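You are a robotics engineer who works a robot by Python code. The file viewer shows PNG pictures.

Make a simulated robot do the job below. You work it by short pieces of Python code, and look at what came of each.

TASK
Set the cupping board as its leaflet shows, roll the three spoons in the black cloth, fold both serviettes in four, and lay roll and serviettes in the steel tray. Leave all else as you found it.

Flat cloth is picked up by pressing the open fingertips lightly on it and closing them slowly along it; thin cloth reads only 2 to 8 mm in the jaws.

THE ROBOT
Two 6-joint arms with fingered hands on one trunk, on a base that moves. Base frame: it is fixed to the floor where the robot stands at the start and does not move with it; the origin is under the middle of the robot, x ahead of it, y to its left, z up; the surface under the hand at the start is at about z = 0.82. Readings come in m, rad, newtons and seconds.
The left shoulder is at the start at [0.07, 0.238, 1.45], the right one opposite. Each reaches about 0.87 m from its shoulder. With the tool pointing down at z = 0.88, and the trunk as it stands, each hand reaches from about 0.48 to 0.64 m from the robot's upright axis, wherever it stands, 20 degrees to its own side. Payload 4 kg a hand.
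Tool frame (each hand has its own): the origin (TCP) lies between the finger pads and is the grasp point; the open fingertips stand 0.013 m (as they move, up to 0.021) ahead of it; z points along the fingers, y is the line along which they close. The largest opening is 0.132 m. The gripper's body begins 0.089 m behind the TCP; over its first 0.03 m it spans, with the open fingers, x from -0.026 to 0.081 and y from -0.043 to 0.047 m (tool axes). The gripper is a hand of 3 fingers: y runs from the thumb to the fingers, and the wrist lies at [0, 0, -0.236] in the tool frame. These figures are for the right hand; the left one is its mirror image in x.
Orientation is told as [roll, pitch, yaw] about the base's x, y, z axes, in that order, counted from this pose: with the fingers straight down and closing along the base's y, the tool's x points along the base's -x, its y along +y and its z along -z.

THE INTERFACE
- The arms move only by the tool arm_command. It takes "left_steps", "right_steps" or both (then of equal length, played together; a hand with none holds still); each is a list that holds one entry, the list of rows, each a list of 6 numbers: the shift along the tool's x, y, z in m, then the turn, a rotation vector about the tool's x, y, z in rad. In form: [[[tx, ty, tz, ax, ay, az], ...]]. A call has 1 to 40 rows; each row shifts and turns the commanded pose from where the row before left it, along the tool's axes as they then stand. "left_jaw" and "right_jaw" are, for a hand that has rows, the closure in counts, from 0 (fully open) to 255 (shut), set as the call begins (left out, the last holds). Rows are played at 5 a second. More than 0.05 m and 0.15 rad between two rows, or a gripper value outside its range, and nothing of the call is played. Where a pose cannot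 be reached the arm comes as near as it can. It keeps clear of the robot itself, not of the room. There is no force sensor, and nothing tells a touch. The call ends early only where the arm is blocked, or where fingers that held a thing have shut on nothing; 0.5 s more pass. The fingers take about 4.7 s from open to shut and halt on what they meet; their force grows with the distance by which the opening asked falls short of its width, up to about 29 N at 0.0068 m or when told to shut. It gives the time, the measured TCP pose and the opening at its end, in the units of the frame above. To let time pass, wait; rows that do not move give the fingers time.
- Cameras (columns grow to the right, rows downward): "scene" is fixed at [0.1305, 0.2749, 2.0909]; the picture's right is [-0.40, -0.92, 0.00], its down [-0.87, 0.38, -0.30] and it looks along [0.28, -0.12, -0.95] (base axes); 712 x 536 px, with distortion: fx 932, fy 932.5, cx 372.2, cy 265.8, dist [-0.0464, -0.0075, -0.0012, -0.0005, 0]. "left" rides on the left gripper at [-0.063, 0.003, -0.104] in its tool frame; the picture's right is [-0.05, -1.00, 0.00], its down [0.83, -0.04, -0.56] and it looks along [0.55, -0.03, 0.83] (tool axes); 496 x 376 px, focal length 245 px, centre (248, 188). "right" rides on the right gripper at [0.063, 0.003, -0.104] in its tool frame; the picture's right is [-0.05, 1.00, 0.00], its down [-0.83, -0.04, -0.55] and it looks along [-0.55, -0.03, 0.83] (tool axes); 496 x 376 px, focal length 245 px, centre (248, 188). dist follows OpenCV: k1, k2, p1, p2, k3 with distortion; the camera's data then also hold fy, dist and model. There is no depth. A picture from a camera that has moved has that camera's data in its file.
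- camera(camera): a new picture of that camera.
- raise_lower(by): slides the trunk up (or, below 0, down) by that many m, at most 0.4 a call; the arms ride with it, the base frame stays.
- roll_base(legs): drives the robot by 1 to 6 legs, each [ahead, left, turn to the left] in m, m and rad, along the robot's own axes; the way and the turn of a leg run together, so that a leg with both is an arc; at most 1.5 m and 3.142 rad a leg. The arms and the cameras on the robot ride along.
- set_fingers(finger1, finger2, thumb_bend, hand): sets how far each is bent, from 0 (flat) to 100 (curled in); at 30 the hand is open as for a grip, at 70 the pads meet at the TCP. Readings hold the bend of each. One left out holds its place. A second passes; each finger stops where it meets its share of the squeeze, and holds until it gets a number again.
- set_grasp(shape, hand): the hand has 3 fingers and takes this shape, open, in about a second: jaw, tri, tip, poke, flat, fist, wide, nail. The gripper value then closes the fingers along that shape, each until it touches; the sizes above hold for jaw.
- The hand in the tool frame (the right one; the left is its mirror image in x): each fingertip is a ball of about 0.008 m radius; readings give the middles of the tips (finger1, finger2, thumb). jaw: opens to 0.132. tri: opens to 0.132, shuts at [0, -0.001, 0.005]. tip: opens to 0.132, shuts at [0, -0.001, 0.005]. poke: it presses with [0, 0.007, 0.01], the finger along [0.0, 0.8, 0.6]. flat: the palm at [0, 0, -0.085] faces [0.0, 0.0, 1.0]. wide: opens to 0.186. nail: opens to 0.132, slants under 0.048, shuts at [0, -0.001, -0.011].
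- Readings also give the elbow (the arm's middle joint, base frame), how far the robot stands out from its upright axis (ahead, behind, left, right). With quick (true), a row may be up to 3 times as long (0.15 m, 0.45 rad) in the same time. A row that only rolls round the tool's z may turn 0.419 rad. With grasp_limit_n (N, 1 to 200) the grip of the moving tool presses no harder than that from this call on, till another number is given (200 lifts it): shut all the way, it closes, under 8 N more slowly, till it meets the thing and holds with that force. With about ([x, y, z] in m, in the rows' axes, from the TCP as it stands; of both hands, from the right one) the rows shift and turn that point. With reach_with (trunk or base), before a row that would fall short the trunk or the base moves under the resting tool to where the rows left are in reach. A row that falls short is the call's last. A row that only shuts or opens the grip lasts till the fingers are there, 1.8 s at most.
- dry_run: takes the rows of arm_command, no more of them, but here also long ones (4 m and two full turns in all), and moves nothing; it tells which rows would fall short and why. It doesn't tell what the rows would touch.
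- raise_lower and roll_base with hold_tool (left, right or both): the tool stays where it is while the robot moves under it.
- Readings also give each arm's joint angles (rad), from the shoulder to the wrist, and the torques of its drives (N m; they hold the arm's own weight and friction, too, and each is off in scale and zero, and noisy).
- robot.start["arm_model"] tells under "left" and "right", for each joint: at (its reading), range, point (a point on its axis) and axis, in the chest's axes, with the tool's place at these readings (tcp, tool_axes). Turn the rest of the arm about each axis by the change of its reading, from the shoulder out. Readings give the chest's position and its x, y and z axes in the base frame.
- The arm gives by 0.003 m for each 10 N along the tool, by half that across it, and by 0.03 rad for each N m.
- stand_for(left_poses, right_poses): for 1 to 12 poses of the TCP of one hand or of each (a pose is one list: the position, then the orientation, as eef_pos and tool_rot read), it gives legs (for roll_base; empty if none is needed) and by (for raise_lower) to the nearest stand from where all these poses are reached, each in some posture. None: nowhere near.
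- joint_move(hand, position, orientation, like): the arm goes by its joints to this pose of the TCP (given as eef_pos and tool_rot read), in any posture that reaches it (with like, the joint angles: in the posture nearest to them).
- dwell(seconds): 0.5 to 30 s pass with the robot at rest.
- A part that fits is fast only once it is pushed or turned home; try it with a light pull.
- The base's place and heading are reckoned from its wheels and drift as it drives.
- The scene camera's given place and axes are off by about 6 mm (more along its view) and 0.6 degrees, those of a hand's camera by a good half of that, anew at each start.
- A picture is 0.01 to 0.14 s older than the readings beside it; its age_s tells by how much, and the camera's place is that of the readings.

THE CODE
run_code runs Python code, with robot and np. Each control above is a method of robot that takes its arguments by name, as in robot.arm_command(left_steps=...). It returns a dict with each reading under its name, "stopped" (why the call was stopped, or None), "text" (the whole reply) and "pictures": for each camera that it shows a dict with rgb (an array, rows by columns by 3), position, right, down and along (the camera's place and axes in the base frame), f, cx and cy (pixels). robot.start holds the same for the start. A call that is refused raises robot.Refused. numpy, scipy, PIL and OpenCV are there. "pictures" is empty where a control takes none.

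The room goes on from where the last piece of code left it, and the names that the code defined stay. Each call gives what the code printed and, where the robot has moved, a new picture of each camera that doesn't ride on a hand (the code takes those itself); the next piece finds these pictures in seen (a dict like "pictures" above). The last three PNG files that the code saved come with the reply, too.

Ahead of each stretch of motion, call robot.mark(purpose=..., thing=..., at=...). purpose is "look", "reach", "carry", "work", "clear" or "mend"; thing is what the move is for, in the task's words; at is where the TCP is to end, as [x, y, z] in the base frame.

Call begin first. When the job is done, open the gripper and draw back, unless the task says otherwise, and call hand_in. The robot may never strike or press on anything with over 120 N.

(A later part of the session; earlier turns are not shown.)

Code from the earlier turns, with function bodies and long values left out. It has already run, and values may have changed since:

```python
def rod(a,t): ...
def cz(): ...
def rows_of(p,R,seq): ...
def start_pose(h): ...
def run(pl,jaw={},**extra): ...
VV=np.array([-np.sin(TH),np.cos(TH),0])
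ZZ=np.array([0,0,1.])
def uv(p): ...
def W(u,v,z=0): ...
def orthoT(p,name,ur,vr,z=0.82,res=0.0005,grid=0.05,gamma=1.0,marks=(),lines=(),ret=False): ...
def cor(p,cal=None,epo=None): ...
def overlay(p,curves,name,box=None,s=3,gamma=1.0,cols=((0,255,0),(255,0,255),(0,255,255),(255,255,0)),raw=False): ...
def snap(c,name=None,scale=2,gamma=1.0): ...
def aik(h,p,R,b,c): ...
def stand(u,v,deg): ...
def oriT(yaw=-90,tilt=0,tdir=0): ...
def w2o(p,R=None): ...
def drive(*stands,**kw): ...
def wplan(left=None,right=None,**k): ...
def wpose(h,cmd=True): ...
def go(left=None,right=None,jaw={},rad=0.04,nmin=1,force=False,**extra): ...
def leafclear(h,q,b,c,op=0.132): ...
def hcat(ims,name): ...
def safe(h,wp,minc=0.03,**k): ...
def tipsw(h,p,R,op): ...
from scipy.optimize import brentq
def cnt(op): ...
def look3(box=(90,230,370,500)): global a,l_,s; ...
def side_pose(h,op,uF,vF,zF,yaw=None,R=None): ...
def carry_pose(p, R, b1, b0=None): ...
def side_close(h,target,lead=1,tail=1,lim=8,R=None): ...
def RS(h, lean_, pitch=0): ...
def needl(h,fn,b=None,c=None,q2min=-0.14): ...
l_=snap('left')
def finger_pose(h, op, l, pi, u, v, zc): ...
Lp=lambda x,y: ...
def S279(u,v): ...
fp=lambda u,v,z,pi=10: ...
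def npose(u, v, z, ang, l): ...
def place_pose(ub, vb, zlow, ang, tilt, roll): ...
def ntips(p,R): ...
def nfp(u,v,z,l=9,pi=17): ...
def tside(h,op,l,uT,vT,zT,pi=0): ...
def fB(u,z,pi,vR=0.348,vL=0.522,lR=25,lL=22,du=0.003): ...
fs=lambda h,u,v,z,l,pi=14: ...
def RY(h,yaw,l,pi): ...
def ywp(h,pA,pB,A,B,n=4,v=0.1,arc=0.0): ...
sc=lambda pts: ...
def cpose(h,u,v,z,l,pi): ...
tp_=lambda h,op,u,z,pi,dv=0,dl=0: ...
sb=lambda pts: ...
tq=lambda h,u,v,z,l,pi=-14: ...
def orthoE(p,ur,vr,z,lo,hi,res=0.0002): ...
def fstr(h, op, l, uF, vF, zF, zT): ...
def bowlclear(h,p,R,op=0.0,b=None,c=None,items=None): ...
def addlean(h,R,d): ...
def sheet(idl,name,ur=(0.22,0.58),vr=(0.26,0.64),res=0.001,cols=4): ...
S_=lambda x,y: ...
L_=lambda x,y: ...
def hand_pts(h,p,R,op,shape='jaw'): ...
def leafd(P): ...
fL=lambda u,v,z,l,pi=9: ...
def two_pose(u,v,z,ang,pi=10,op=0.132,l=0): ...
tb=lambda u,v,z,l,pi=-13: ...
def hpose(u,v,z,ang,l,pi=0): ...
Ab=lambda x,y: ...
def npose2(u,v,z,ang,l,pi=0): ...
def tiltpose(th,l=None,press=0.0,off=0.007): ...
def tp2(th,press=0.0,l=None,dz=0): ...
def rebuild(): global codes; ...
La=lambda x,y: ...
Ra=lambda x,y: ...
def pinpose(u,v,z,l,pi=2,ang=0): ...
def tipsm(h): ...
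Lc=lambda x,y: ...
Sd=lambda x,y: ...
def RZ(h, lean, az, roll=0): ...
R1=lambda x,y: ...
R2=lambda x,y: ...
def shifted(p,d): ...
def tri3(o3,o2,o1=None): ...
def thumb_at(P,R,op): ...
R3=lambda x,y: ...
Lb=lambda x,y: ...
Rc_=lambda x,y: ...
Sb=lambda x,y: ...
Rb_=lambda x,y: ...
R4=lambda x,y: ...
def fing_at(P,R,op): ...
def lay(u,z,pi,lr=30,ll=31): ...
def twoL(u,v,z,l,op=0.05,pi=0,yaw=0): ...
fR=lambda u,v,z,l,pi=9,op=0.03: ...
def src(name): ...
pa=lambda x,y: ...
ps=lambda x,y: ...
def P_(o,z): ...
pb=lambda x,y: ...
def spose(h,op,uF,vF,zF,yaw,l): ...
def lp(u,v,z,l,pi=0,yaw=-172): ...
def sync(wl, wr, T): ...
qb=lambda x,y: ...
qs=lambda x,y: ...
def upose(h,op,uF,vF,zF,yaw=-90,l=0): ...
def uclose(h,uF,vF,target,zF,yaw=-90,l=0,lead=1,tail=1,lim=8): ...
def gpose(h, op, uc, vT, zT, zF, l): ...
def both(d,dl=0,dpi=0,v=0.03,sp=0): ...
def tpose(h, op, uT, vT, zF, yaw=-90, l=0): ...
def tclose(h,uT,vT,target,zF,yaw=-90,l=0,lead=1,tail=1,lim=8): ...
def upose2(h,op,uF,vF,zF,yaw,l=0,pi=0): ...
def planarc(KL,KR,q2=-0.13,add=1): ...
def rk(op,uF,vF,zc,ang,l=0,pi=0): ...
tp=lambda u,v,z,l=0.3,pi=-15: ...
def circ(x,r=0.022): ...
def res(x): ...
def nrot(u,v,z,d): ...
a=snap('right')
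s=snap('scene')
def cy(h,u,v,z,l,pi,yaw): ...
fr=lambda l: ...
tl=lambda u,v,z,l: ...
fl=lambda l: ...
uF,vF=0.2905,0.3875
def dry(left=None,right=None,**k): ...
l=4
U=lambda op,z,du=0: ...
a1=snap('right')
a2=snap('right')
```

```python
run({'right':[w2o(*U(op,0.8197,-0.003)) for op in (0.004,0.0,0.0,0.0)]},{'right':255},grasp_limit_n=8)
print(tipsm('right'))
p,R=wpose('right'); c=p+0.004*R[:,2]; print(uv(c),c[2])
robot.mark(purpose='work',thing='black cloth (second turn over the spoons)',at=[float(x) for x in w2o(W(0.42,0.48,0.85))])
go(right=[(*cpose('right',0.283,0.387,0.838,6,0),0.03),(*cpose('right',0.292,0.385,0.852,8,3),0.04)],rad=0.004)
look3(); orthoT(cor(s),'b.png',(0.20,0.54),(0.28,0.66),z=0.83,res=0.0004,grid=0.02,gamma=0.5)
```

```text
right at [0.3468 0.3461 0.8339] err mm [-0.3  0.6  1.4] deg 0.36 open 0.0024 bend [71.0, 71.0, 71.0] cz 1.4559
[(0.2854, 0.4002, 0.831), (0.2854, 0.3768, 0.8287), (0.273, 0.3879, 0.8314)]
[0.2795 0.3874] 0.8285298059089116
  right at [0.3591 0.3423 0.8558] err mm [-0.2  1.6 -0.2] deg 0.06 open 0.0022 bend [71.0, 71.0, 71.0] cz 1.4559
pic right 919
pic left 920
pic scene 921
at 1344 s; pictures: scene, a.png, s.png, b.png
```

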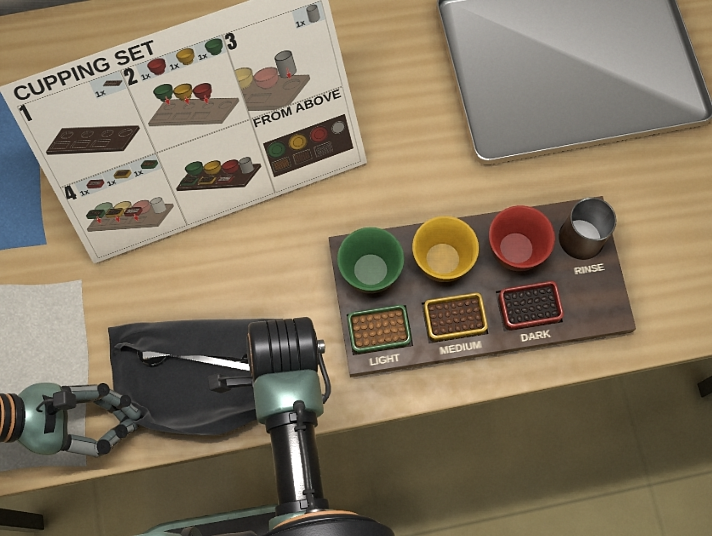

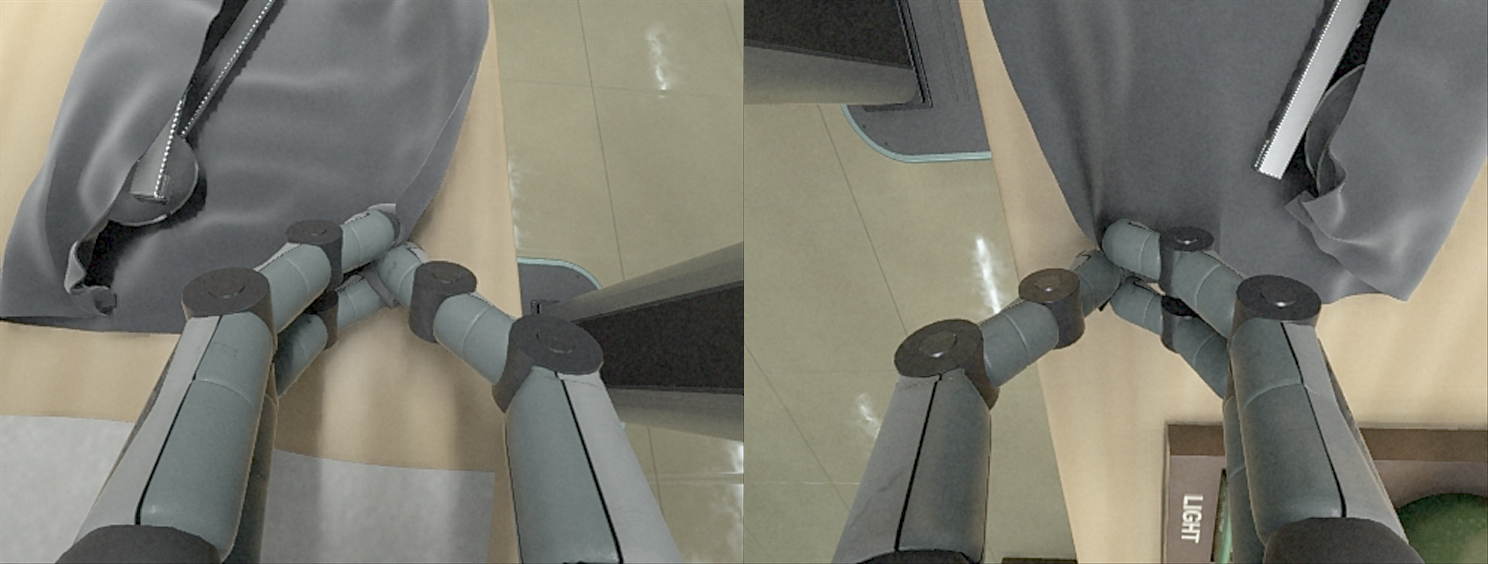

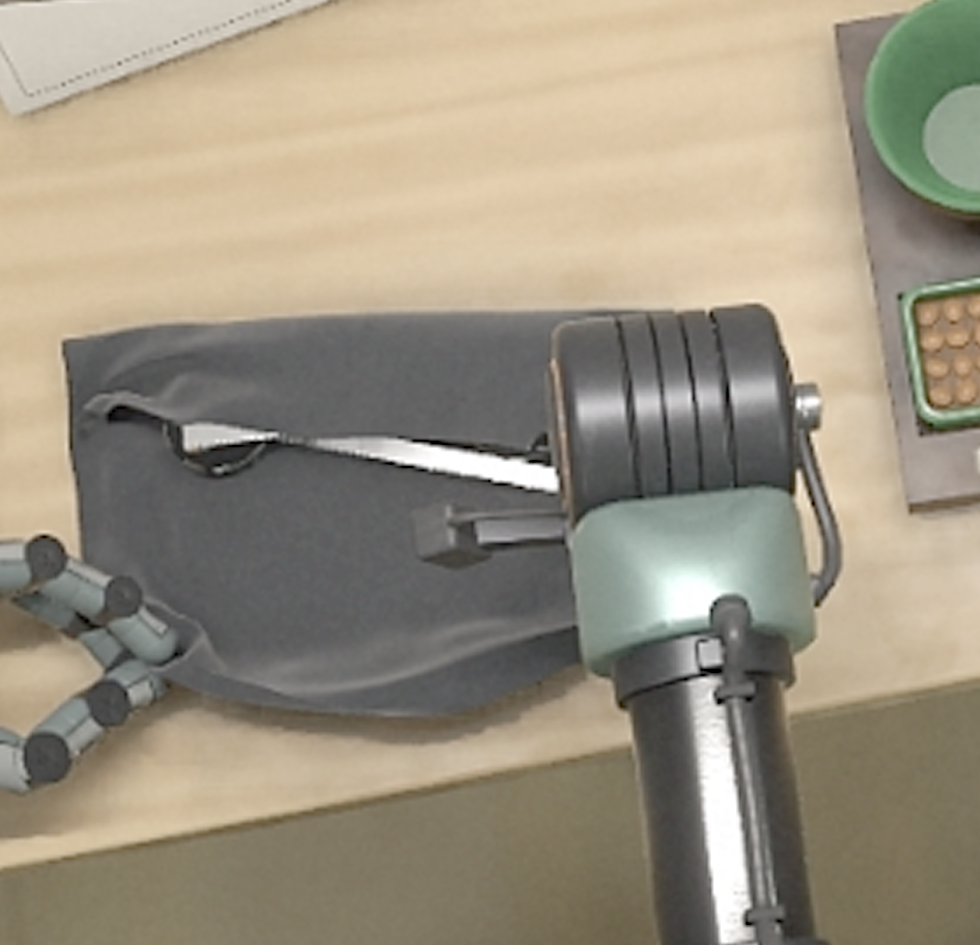

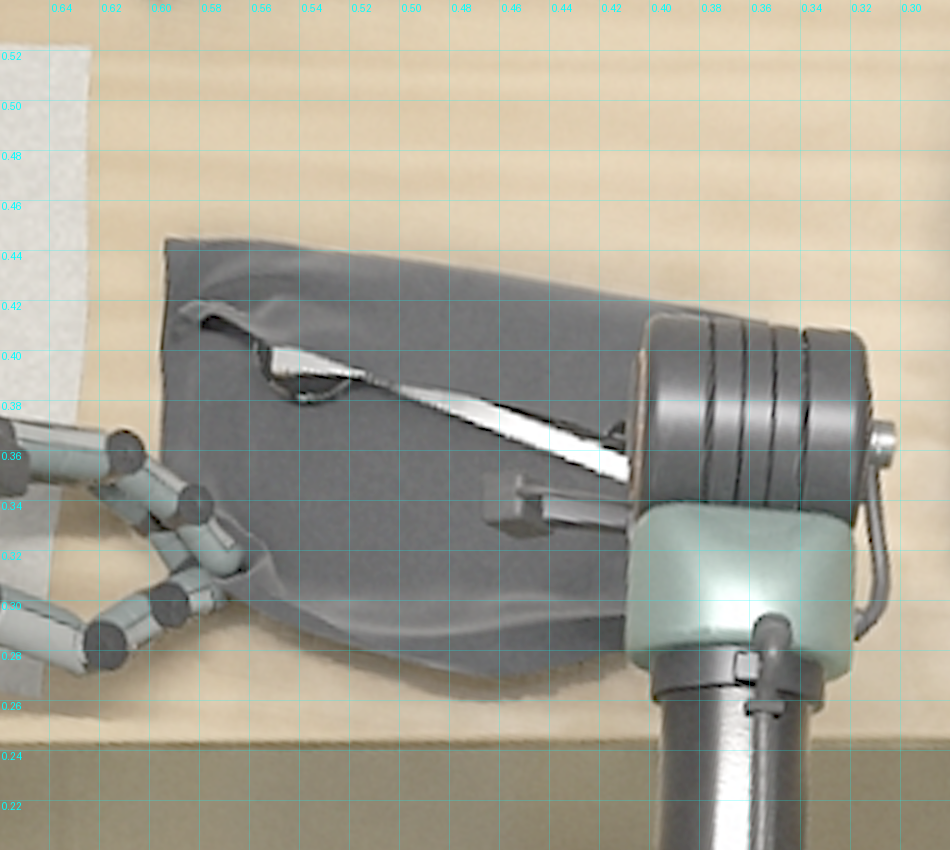

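```python
KL=[(0.322,0.585,0.874,3),(0.360,0.586,0.897,6),(0.400,0.585,0.894,11),(0.431,0.585,0.869,16),(0.444,0.585,0.849,18)]
KR=[(0.306,0.384,0.863,4),(0.335,0.385,0.878,8),(0.362,0.386,0.878,13),(0.383,0.388,0.867,18),(0.394,0.389,0.858,20)]
WL,WR=planarc(KL,KR)
wl=[cpose('left',*k) for k in WL]; wr=[cpose('right',*k) for k in WR]
print([round(np.linalg.norm(W(*a_[:3])-W(*b_[:3])),3) for a_,b_ in zip(KL,KR)])
print([bowlclear('right',*w,0.0) for w in wr],[hand_pts('left',*w,0.0)[:,2].min().round(3) for w in wl],[round(leafd(hand_pts('left',*w,0.02))-0.011,3) for w in wl])
wl,wr=sync(wl,wr,[0.7,0.7,0.7,0.7,0.6])
safe('left',wl,op=0.02,rad=0.012,minc=0.02); safe('right',wr,op=0.02,rad=0.012)
go(left=wl,right=wr,rad=0.012)
look3(); orthoT(cor(s),'b.png',(0.24,0.54),(0.28,0.66),z=0.835,res=0.0004,grid=0.02,gamma=0.5)
```

```text
[47.0, 46.0, 44.0, 40.0, 37.5] [5.0, 4.5, 3.0, 1.0, 1.0]
[np.float64(0.202), np.float64(0.203), np.float64(0.203), np.float64(0.203), np.float64(0.202)]
[(0.109, 'f1'), (0.101, 'f1'), (0.096, 'f1'), (0.096, 'f1'), (0.091, 'hand')] [np.float64(0.864), np.float64(0.887), np.float64(0.884), np.float64(0.859), np.float64(0.839)] [np.float64(0.176), np.float64(0.151), np.float64(0.111), np.float64(0.069), np.float64(0.048)]
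left rows 17 margin 0.05 leaflet (0.021, 'f1', [0.445, 0.587])
right rows 17 margin 0.06 leaflet (0.102, 'f1', [0.395, 0.389])
  left at [0.543  0.5162 0.8516] err mm [-0.2  0.2 -0.4] deg 0.06 open 0.0 bend [71.0, 71.0, 70.0] cz 1.4559
  right at [0.462  0.3299 0.8617] err mm [ 0.2  1.6 -0.1] deg 0.13 open 0.0022 bend [71.0, 71.0, 71.0] cz 1.4559
pic right 922
pic left 923
pic scene 924
at 1349 s; pictures: scene, a.png, s.png, b.png
```

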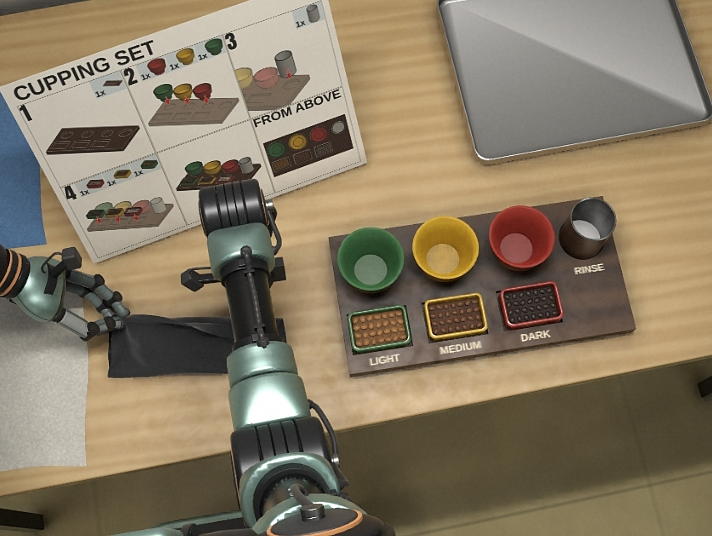

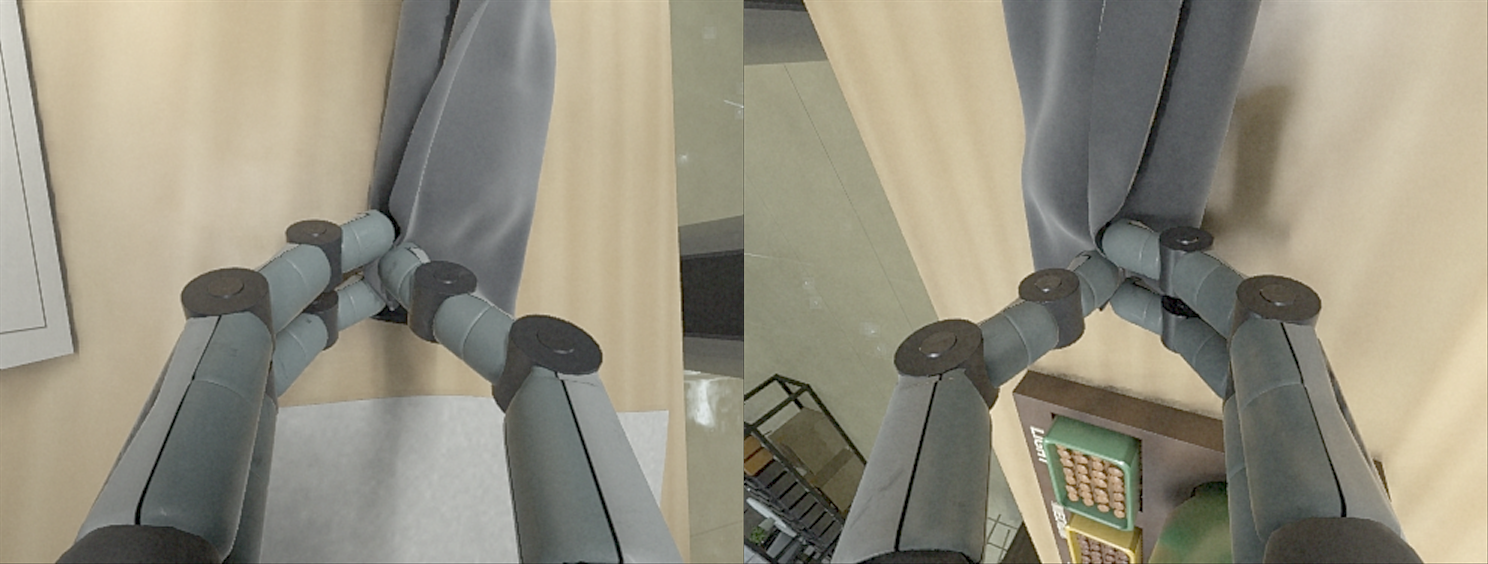

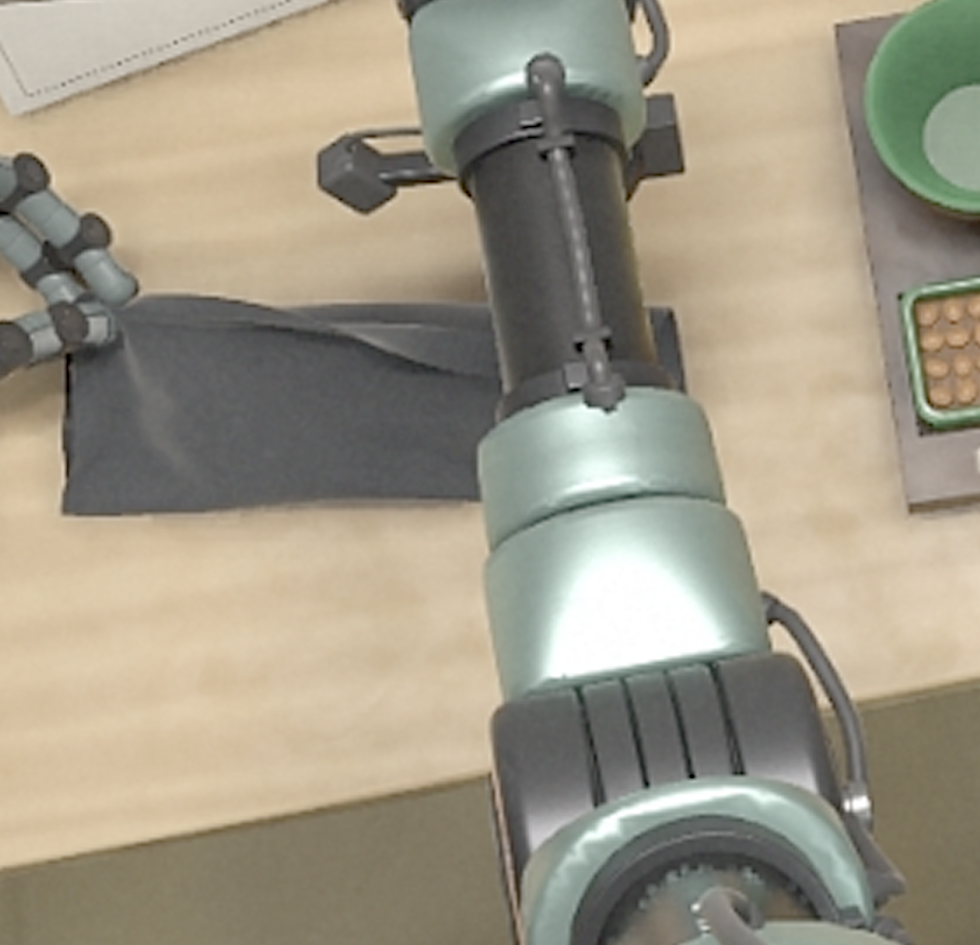

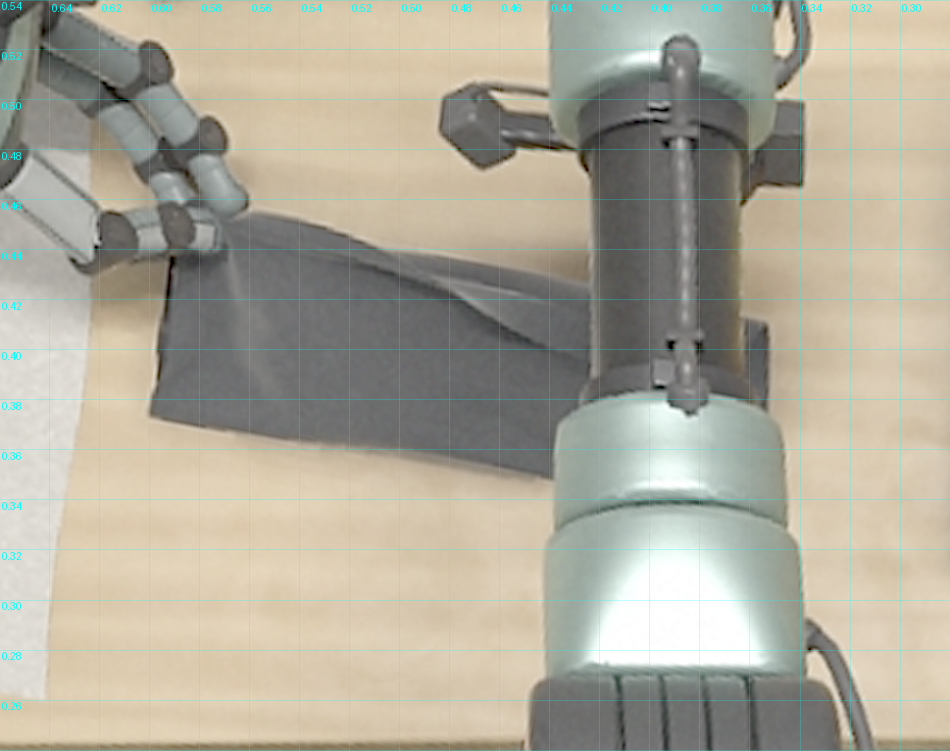

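```python
KL=[(0.453,0.586,0.845,12),(0.461,0.586,0.841,6)]
KR=[(0.399,0.388,0.857,20),(0.405,0.388,0.855,20)]
WL,WR=planarc(KL,KR,q2=-0.14,add=0.5)
wl=[cpose('left',*k) for k in WL]; wr=[cpose('right',*k) for k in WR]
print([hand_pts('left',*w,0.0)[:,2].min().round(3) for w in wl],[round(leafd(hand_pts('left',*w,0.02))-0.011,3) for w in wl])
wl,wr=sync(wl,wr,[0.5,0.5])
safe('left',wl,op=0.02,rad=0.005,minc=0.012)
go(left=wl,right=wr,rad=0.005)
look3(); orthoT(cor(s),'b.png',(0.28,0.54),(0.28,0.66),z=0.835,res=0.0004,grid=0.02,gamma=0.5)
```

```text
[36.0, 36.5] [0.5, 0.5]
[np.float64(0.836), np.float64(0.832)] [np.float64(0.043), np.float64(0.039)]
left rows 6 margin 0.04 leaflet (0.016, 'f1', [0.459, 0.588])
  left at [0.5593 0.5148 0.844 ] err mm [-0.2  0.6 -0.2] deg 0.19 open 0.0 bend [71.0, 71.0, 70.0] cz 1.4559
  right at [0.4723 0.3272 0.8589] err mm [-0.2  1.7  0.1] deg 0.23 open 0.0022 bend [71.0, 71.0, 71.0] cz 1.4559
pic right 925
pic left 926
pic scene 927
at 1355 s; pictures: scene, a.png, s.png, b.png
```

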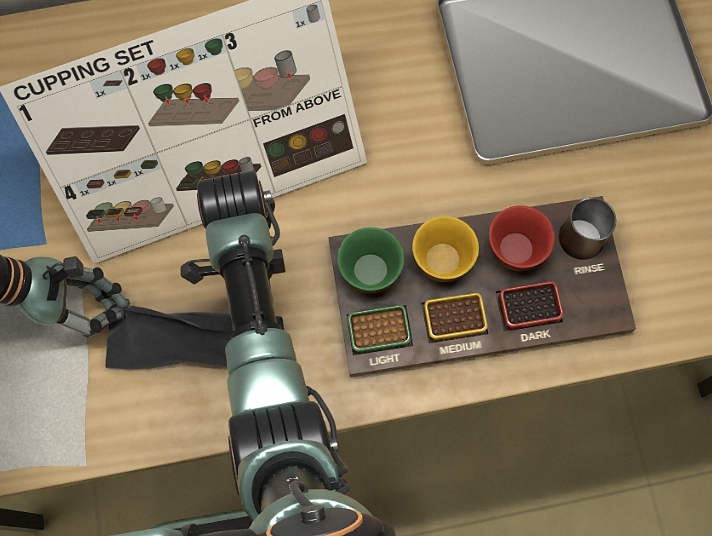

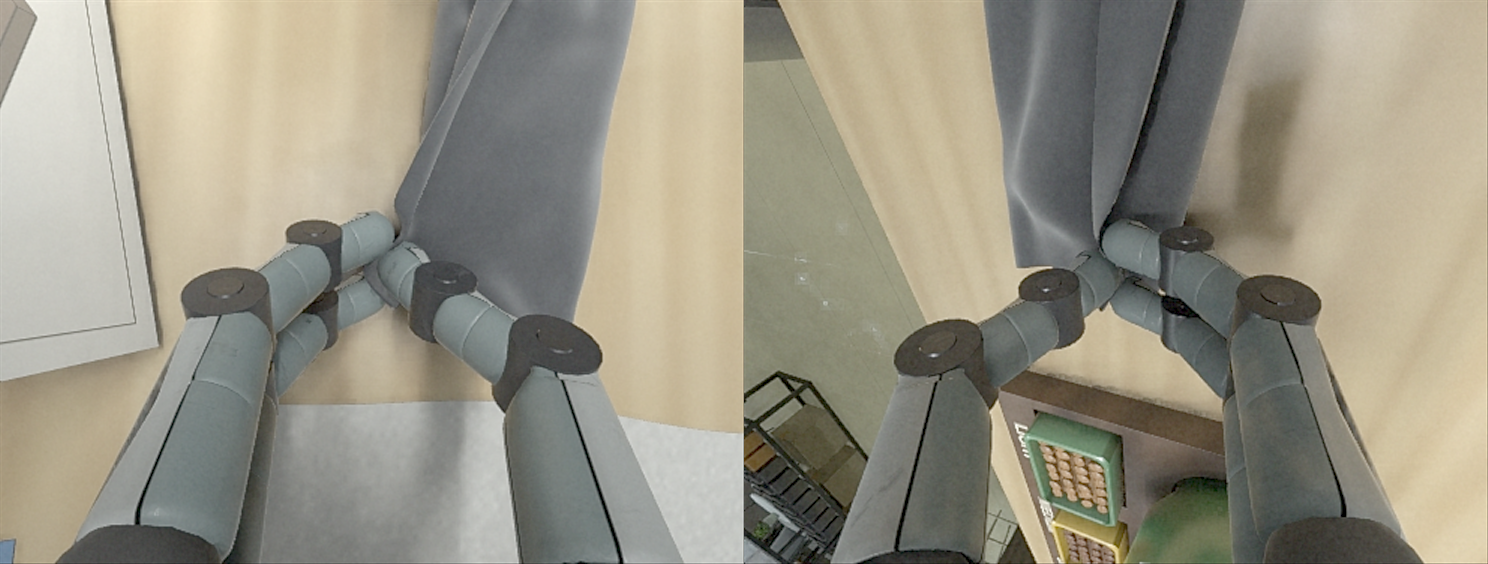

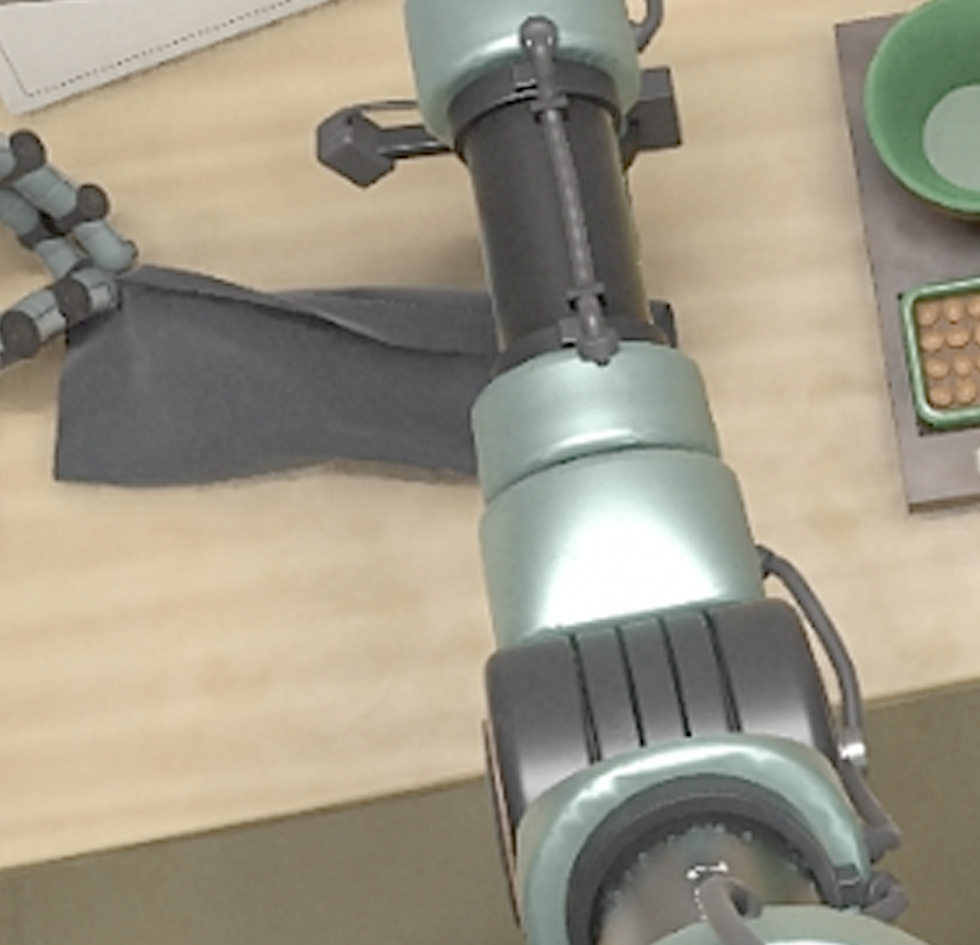

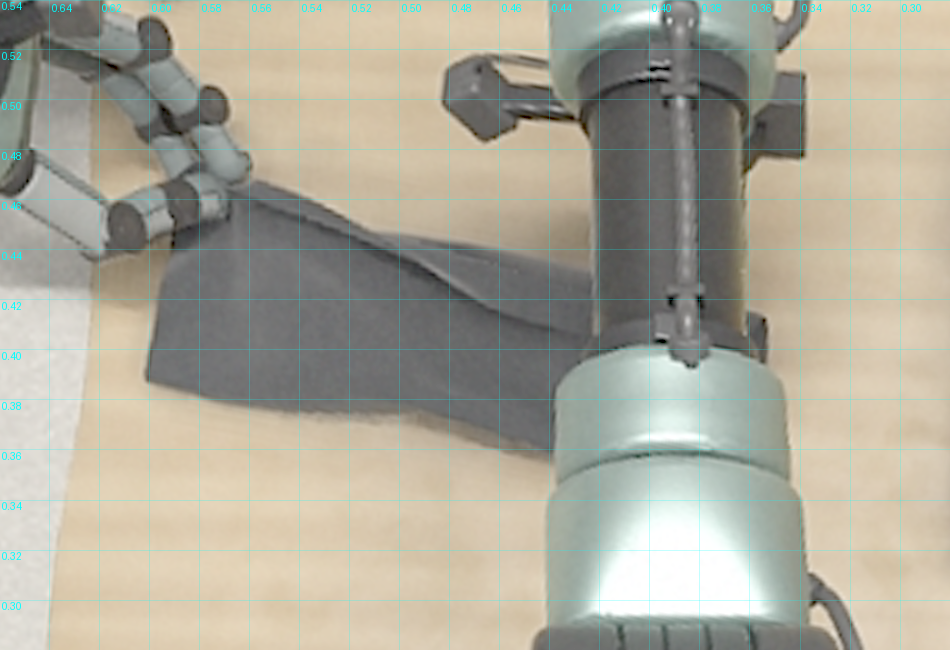

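```python
robot.mark(purpose='clear',thing='black cloth roll',at=[float(x) for x in w2o(W(0.36,0.34,0.95))])
KL=[(0.462,0.588,0.840,4),(0.464,0.596,0.843,0),(0.458,0.612,0.868,-4),(0.39,0.67,0.95,-4)]
KR=[(0.410,0.387,0.854,18),(0.432,0.385,0.847,10),(0.442,0.374,0.868,2),(0.38,0.335,0.95,-4)]
WL,WR=planarc(KL,KR,q2=-0.14,add=1)
wl=[cpose('left',*k) for k in WL]; wr=[cpose('right',*k) for k in WR]
print([hand_pts('left',*w,0.02)[:,2].min().round(3) for w in wl],[round(leafd(hand_pts('left',*w,0.02))-0.011,3) for w in wl],[bowlclear('right',*w,0.02) for w in wr])
wl,wr=sync(wl,wr,[0.7,0.7,0.5,0.9])
safe('left',wl,op=0.02,rad=0.008,minc=0.012); safe('right',wr,op=0.02,rad=0.008)
go(left=wl,right=wr,rad=0.008,jaw={'left':cnt(0.02),'right':cnt(0.022)})
look3(); orthoT(cor(s),'b.png',(0.28,0.54),(0.28,0.66),z=0.835,res=0.0004,grid=0.02,gamma=0.5)
```

```text
[37.0, 36.0, 34.0, 25.5] [1.0, 1.0, 1.0, 1.0]
[np.float64(0.831), np.float64(0.835), np.float64(0.862), np.float64(0.945)] [np.float64(0.039), np.float64(0.042), np.float64(0.064), np.float64(0.174)] [(0.086, 'hand'), (0.083, 'hand'), (0.083, 'f1'), (0.079, 'f1')]
left rows 14 margin 0.04 leaflet (0.016, 'f1', [0.462, 0.589])
right rows 14 margin 0.07 leaflet (0.08, 'f1', [0.428, 0.385])
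  left at [0.5026 0.6085 0.9534] err mm [ 0.1  0.3 -0.2] deg 0.22 open 0.0194 bend [64.0, 64.0, 64.0] cz 1.4559
  right at [0.4378 0.2795 0.9541] err mm [0.3 2.  0.1] deg 0.38 open 0.0227 bend [63.0, 63.0, 63.0] cz 1.4559
pic right 928
pic left 929
pic scene 930
at 1358 s; pictures: scene, a.png, s.png, b.png
```

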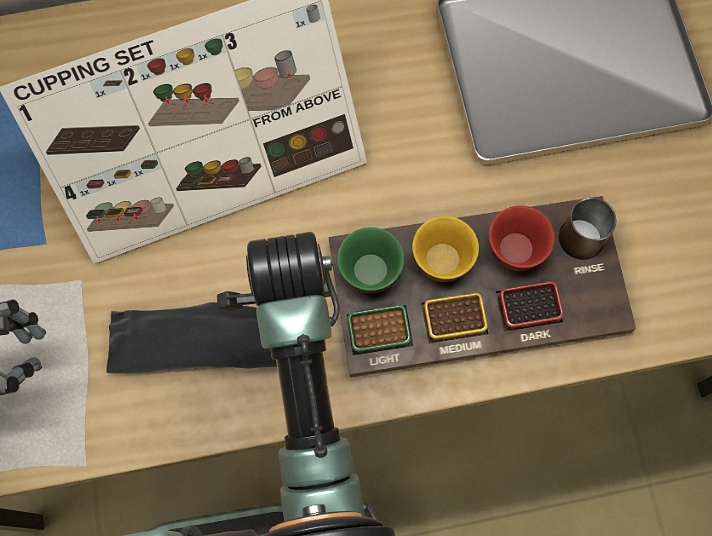

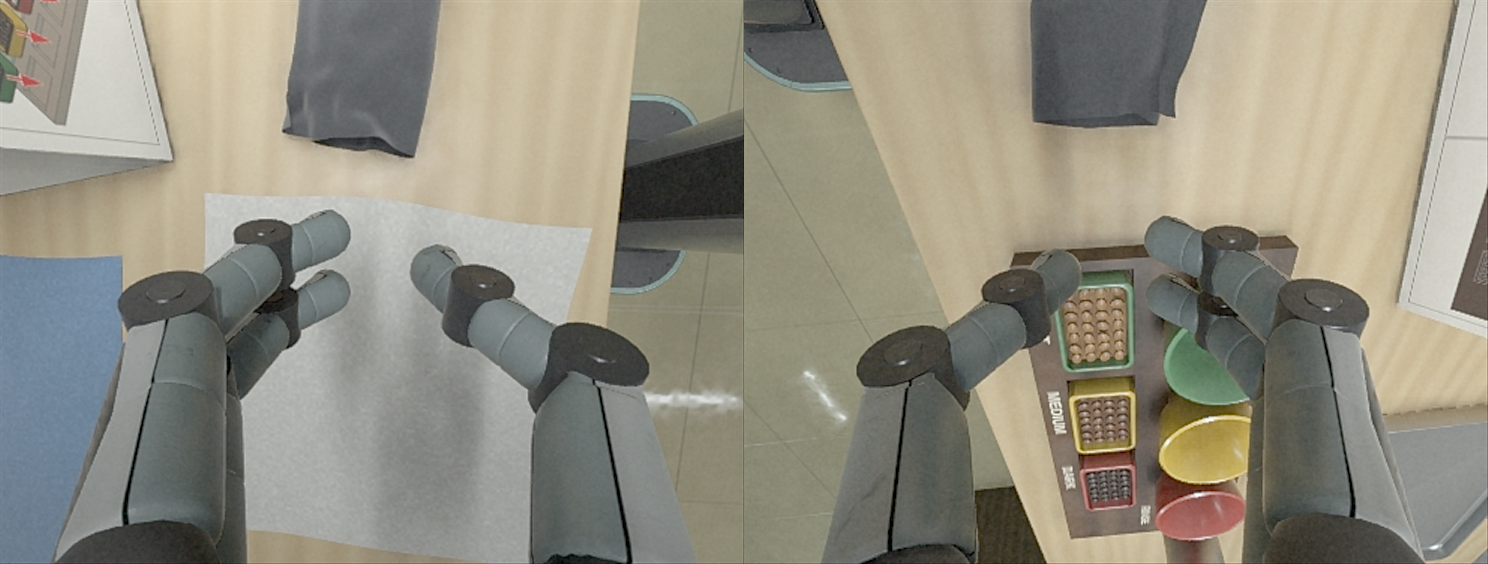

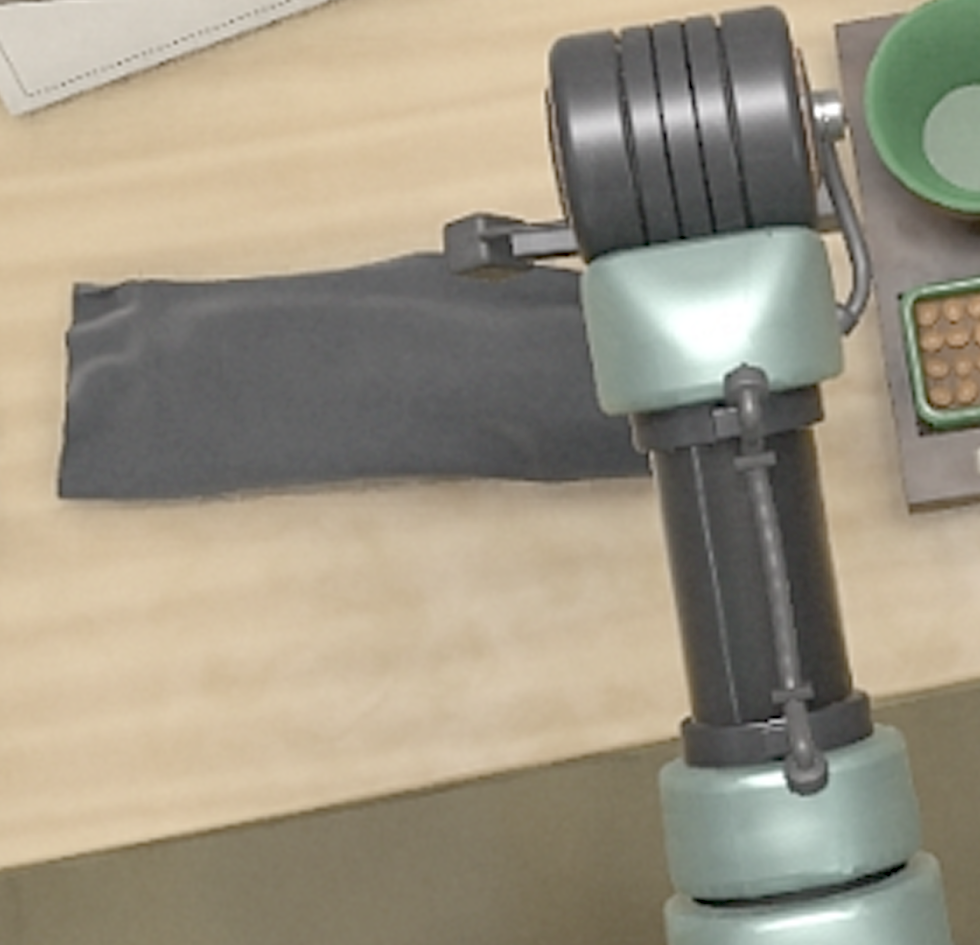

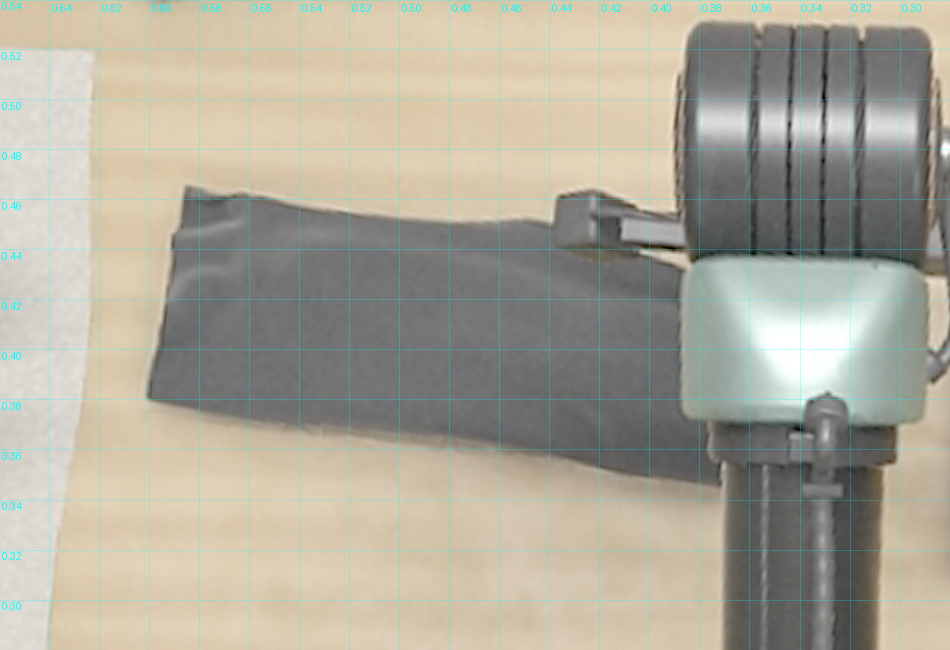

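```python
src('aik'); src('margin'); src('colclear'); src('RY')
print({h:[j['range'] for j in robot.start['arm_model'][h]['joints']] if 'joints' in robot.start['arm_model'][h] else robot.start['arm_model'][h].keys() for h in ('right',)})
for c in (1.49,1.456,1.40,1.35,1.30,1.25):
    row=[]
    for d in (0.40,0.48,0.52,0.56,0.60,0.64,0.68,0.72):
        b=stand(0.3-d,0.8,0); l=needl('left',lambda l:cpose('left',0.3,0.8+0.117,0.829,l,0),b=b,c=c,q2min=-0.155)
        q=None if l is None else aik('left',*cpose('left',0.3,0.917,0.829,l,0),np.array(b),c)
        row.append((d,l,None if q is None else round(float(q[3]),2)))
    print(c,row)
```

```text
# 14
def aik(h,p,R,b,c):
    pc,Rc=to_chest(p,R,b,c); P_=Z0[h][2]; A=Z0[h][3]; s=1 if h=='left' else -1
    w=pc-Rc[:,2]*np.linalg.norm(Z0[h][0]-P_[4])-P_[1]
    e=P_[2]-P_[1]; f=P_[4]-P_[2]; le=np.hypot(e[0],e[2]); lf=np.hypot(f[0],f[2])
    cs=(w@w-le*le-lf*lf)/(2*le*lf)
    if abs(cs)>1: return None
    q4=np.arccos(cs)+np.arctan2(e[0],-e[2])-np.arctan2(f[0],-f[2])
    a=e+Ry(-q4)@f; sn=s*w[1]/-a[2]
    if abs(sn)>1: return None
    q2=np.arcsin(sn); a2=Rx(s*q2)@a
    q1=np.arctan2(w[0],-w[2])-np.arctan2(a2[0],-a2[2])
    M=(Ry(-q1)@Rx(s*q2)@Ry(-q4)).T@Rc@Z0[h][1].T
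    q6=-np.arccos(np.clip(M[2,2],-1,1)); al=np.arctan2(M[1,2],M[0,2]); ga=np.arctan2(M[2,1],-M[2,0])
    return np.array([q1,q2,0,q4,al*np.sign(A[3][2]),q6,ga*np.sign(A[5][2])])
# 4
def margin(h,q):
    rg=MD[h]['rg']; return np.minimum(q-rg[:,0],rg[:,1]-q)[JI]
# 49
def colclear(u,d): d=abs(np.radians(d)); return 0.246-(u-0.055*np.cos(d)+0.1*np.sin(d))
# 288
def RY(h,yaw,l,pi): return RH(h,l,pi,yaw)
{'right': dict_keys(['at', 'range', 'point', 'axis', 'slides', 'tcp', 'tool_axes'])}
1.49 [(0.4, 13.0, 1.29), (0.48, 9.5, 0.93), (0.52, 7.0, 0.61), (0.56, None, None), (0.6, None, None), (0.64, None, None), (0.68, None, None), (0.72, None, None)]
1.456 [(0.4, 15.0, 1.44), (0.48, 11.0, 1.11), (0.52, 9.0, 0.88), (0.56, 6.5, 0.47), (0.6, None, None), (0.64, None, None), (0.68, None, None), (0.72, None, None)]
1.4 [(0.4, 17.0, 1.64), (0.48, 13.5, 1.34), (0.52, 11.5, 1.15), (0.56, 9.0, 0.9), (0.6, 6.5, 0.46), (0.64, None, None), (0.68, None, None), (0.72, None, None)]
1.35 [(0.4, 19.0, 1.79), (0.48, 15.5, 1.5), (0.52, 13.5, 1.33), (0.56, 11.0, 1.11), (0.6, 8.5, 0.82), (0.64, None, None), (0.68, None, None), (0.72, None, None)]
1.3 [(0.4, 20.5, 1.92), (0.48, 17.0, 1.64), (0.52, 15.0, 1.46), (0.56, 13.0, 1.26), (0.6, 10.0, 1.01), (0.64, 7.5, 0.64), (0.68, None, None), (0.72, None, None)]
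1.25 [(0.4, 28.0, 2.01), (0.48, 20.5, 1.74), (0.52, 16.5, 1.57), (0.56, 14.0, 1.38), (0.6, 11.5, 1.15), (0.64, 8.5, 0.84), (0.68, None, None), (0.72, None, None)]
at 1358 s; pictures: none, as the robot has not moved
```

```python
def lev(h,op,uT,vT,zF,l,yaw=-90,dz=0.0,fix='T'):
    # pitch so that thumb's underside is dz above the outer finger's; place thumb (fix T) or finger pair (fix F); zF = outer finger's underside
    def Rr(pi): return rod(rod(ZZ,np.radians(yaw+90))@VV,np.radians(pi))@oriT(yaw,l,(90 if h=='right' else -90)+(yaw+90))
    f=lambda pi:(lambda T:(T[2,2]-0.009)-(T[:2,2].min()-0.008)-dz)(tipsw(h,np.zeros(3),Rr(pi),max(op,0.018)))
    R=Rr(brentq(f,-25,25)); T=tipsw(h,np.zeros(3),R,op)
    p=W(uT,vT,0)-(T[2] if fix=='T' else (T[0]+T[1])/2); p[2]=zF+0.008-T[:2,2].min(); return p,R
bW=stand(-0.030,0.803,-4)
for h,(u,v) in (('left',(0.508,0.874)),('right',(0.492,0.659))):
    l=needl(h,lambda l:lev(h,0.028,u,v,0.8195,l,-94),b=bW,q2min=-0.15); p,R=lev(h,0.028,u,v,0.8195,l,-94); q=aik(h,p,R,np.array(bW),cz())
    print(h,l,q.round(2),round(leafd(hand_pts(h,p,R,0.028))-0.011,3),leafclear(h,q,np.array(bW),cz(),0.028))
robot.mark(purpose='reach',thing='white serviette (far corners)',at=[float(x) for x in w2o(W(0.52,0.765,0.835))])
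drive(bW)
wl=[(*lev('left',0.028,0.495,0.876,0.865,13,-94),0.10)]; wr=[(*lev('right',0.028,0.465,0.665,0.865,16,-94),0.10)]
safe('left',wl,op=0.03); safe('right',wr,op=0.03,minc=0.02)
go(left=wl,right=wr,jaw={'left':cnt(0.028),'right':cnt(0.028)})
look3((0,180,280,500))
i1=orthoT(cor(l_),None,(0.42,0.64),(0.76,0.98),z=0.8205,res=0.0003,grid=0.01,gamma=0.9); i2=orthoT(cor(a),None,(0.42,0.64),(0.56,0.78),z=0.8205,res=0.0003,grid=0.01,gamma=0.9); hcat([i1,i2],'b.png')
```

```text
left 10.0 [ 0.55 -0.15  0.    0.66  0.05 -1.16  0.05] 0.242 (0.205, 'cam')
right 10.5 [ 0.54 -0.15  0.    0.68  0.06 -1.17  0.05] 0.015 (0.007, 'f1')
legs [[-0.015  0.236 -0.073]] stopped None now [-0.0318  0.8105] deg -3.6 ep 42 t 1360.3
left rows 9 margin 0.01 leaflet (0.224, 'cam', [0.518, 0.875])
right rows 10 margin 0.05 leaflet (0.033, 'f1', [0.488, 0.662])
  left at [0.6621 0.7867 0.88  ] err mm [ 0.  -1.4  0.6] deg 0.34 open 0.0268 bend [61.0, 62.0, 62.0] cz 1.4559
  right at [0.5971 0.582  0.8798] err mm [-0.3 -0.8  0.2] deg 0.30 open 0.0284 bend [62.0, 61.0, 62.0] cz 1.4559
pic right 931
pic left 932
pic scene 933
at 1363 s; pictures: scene, a.png, s.png, b.png
```

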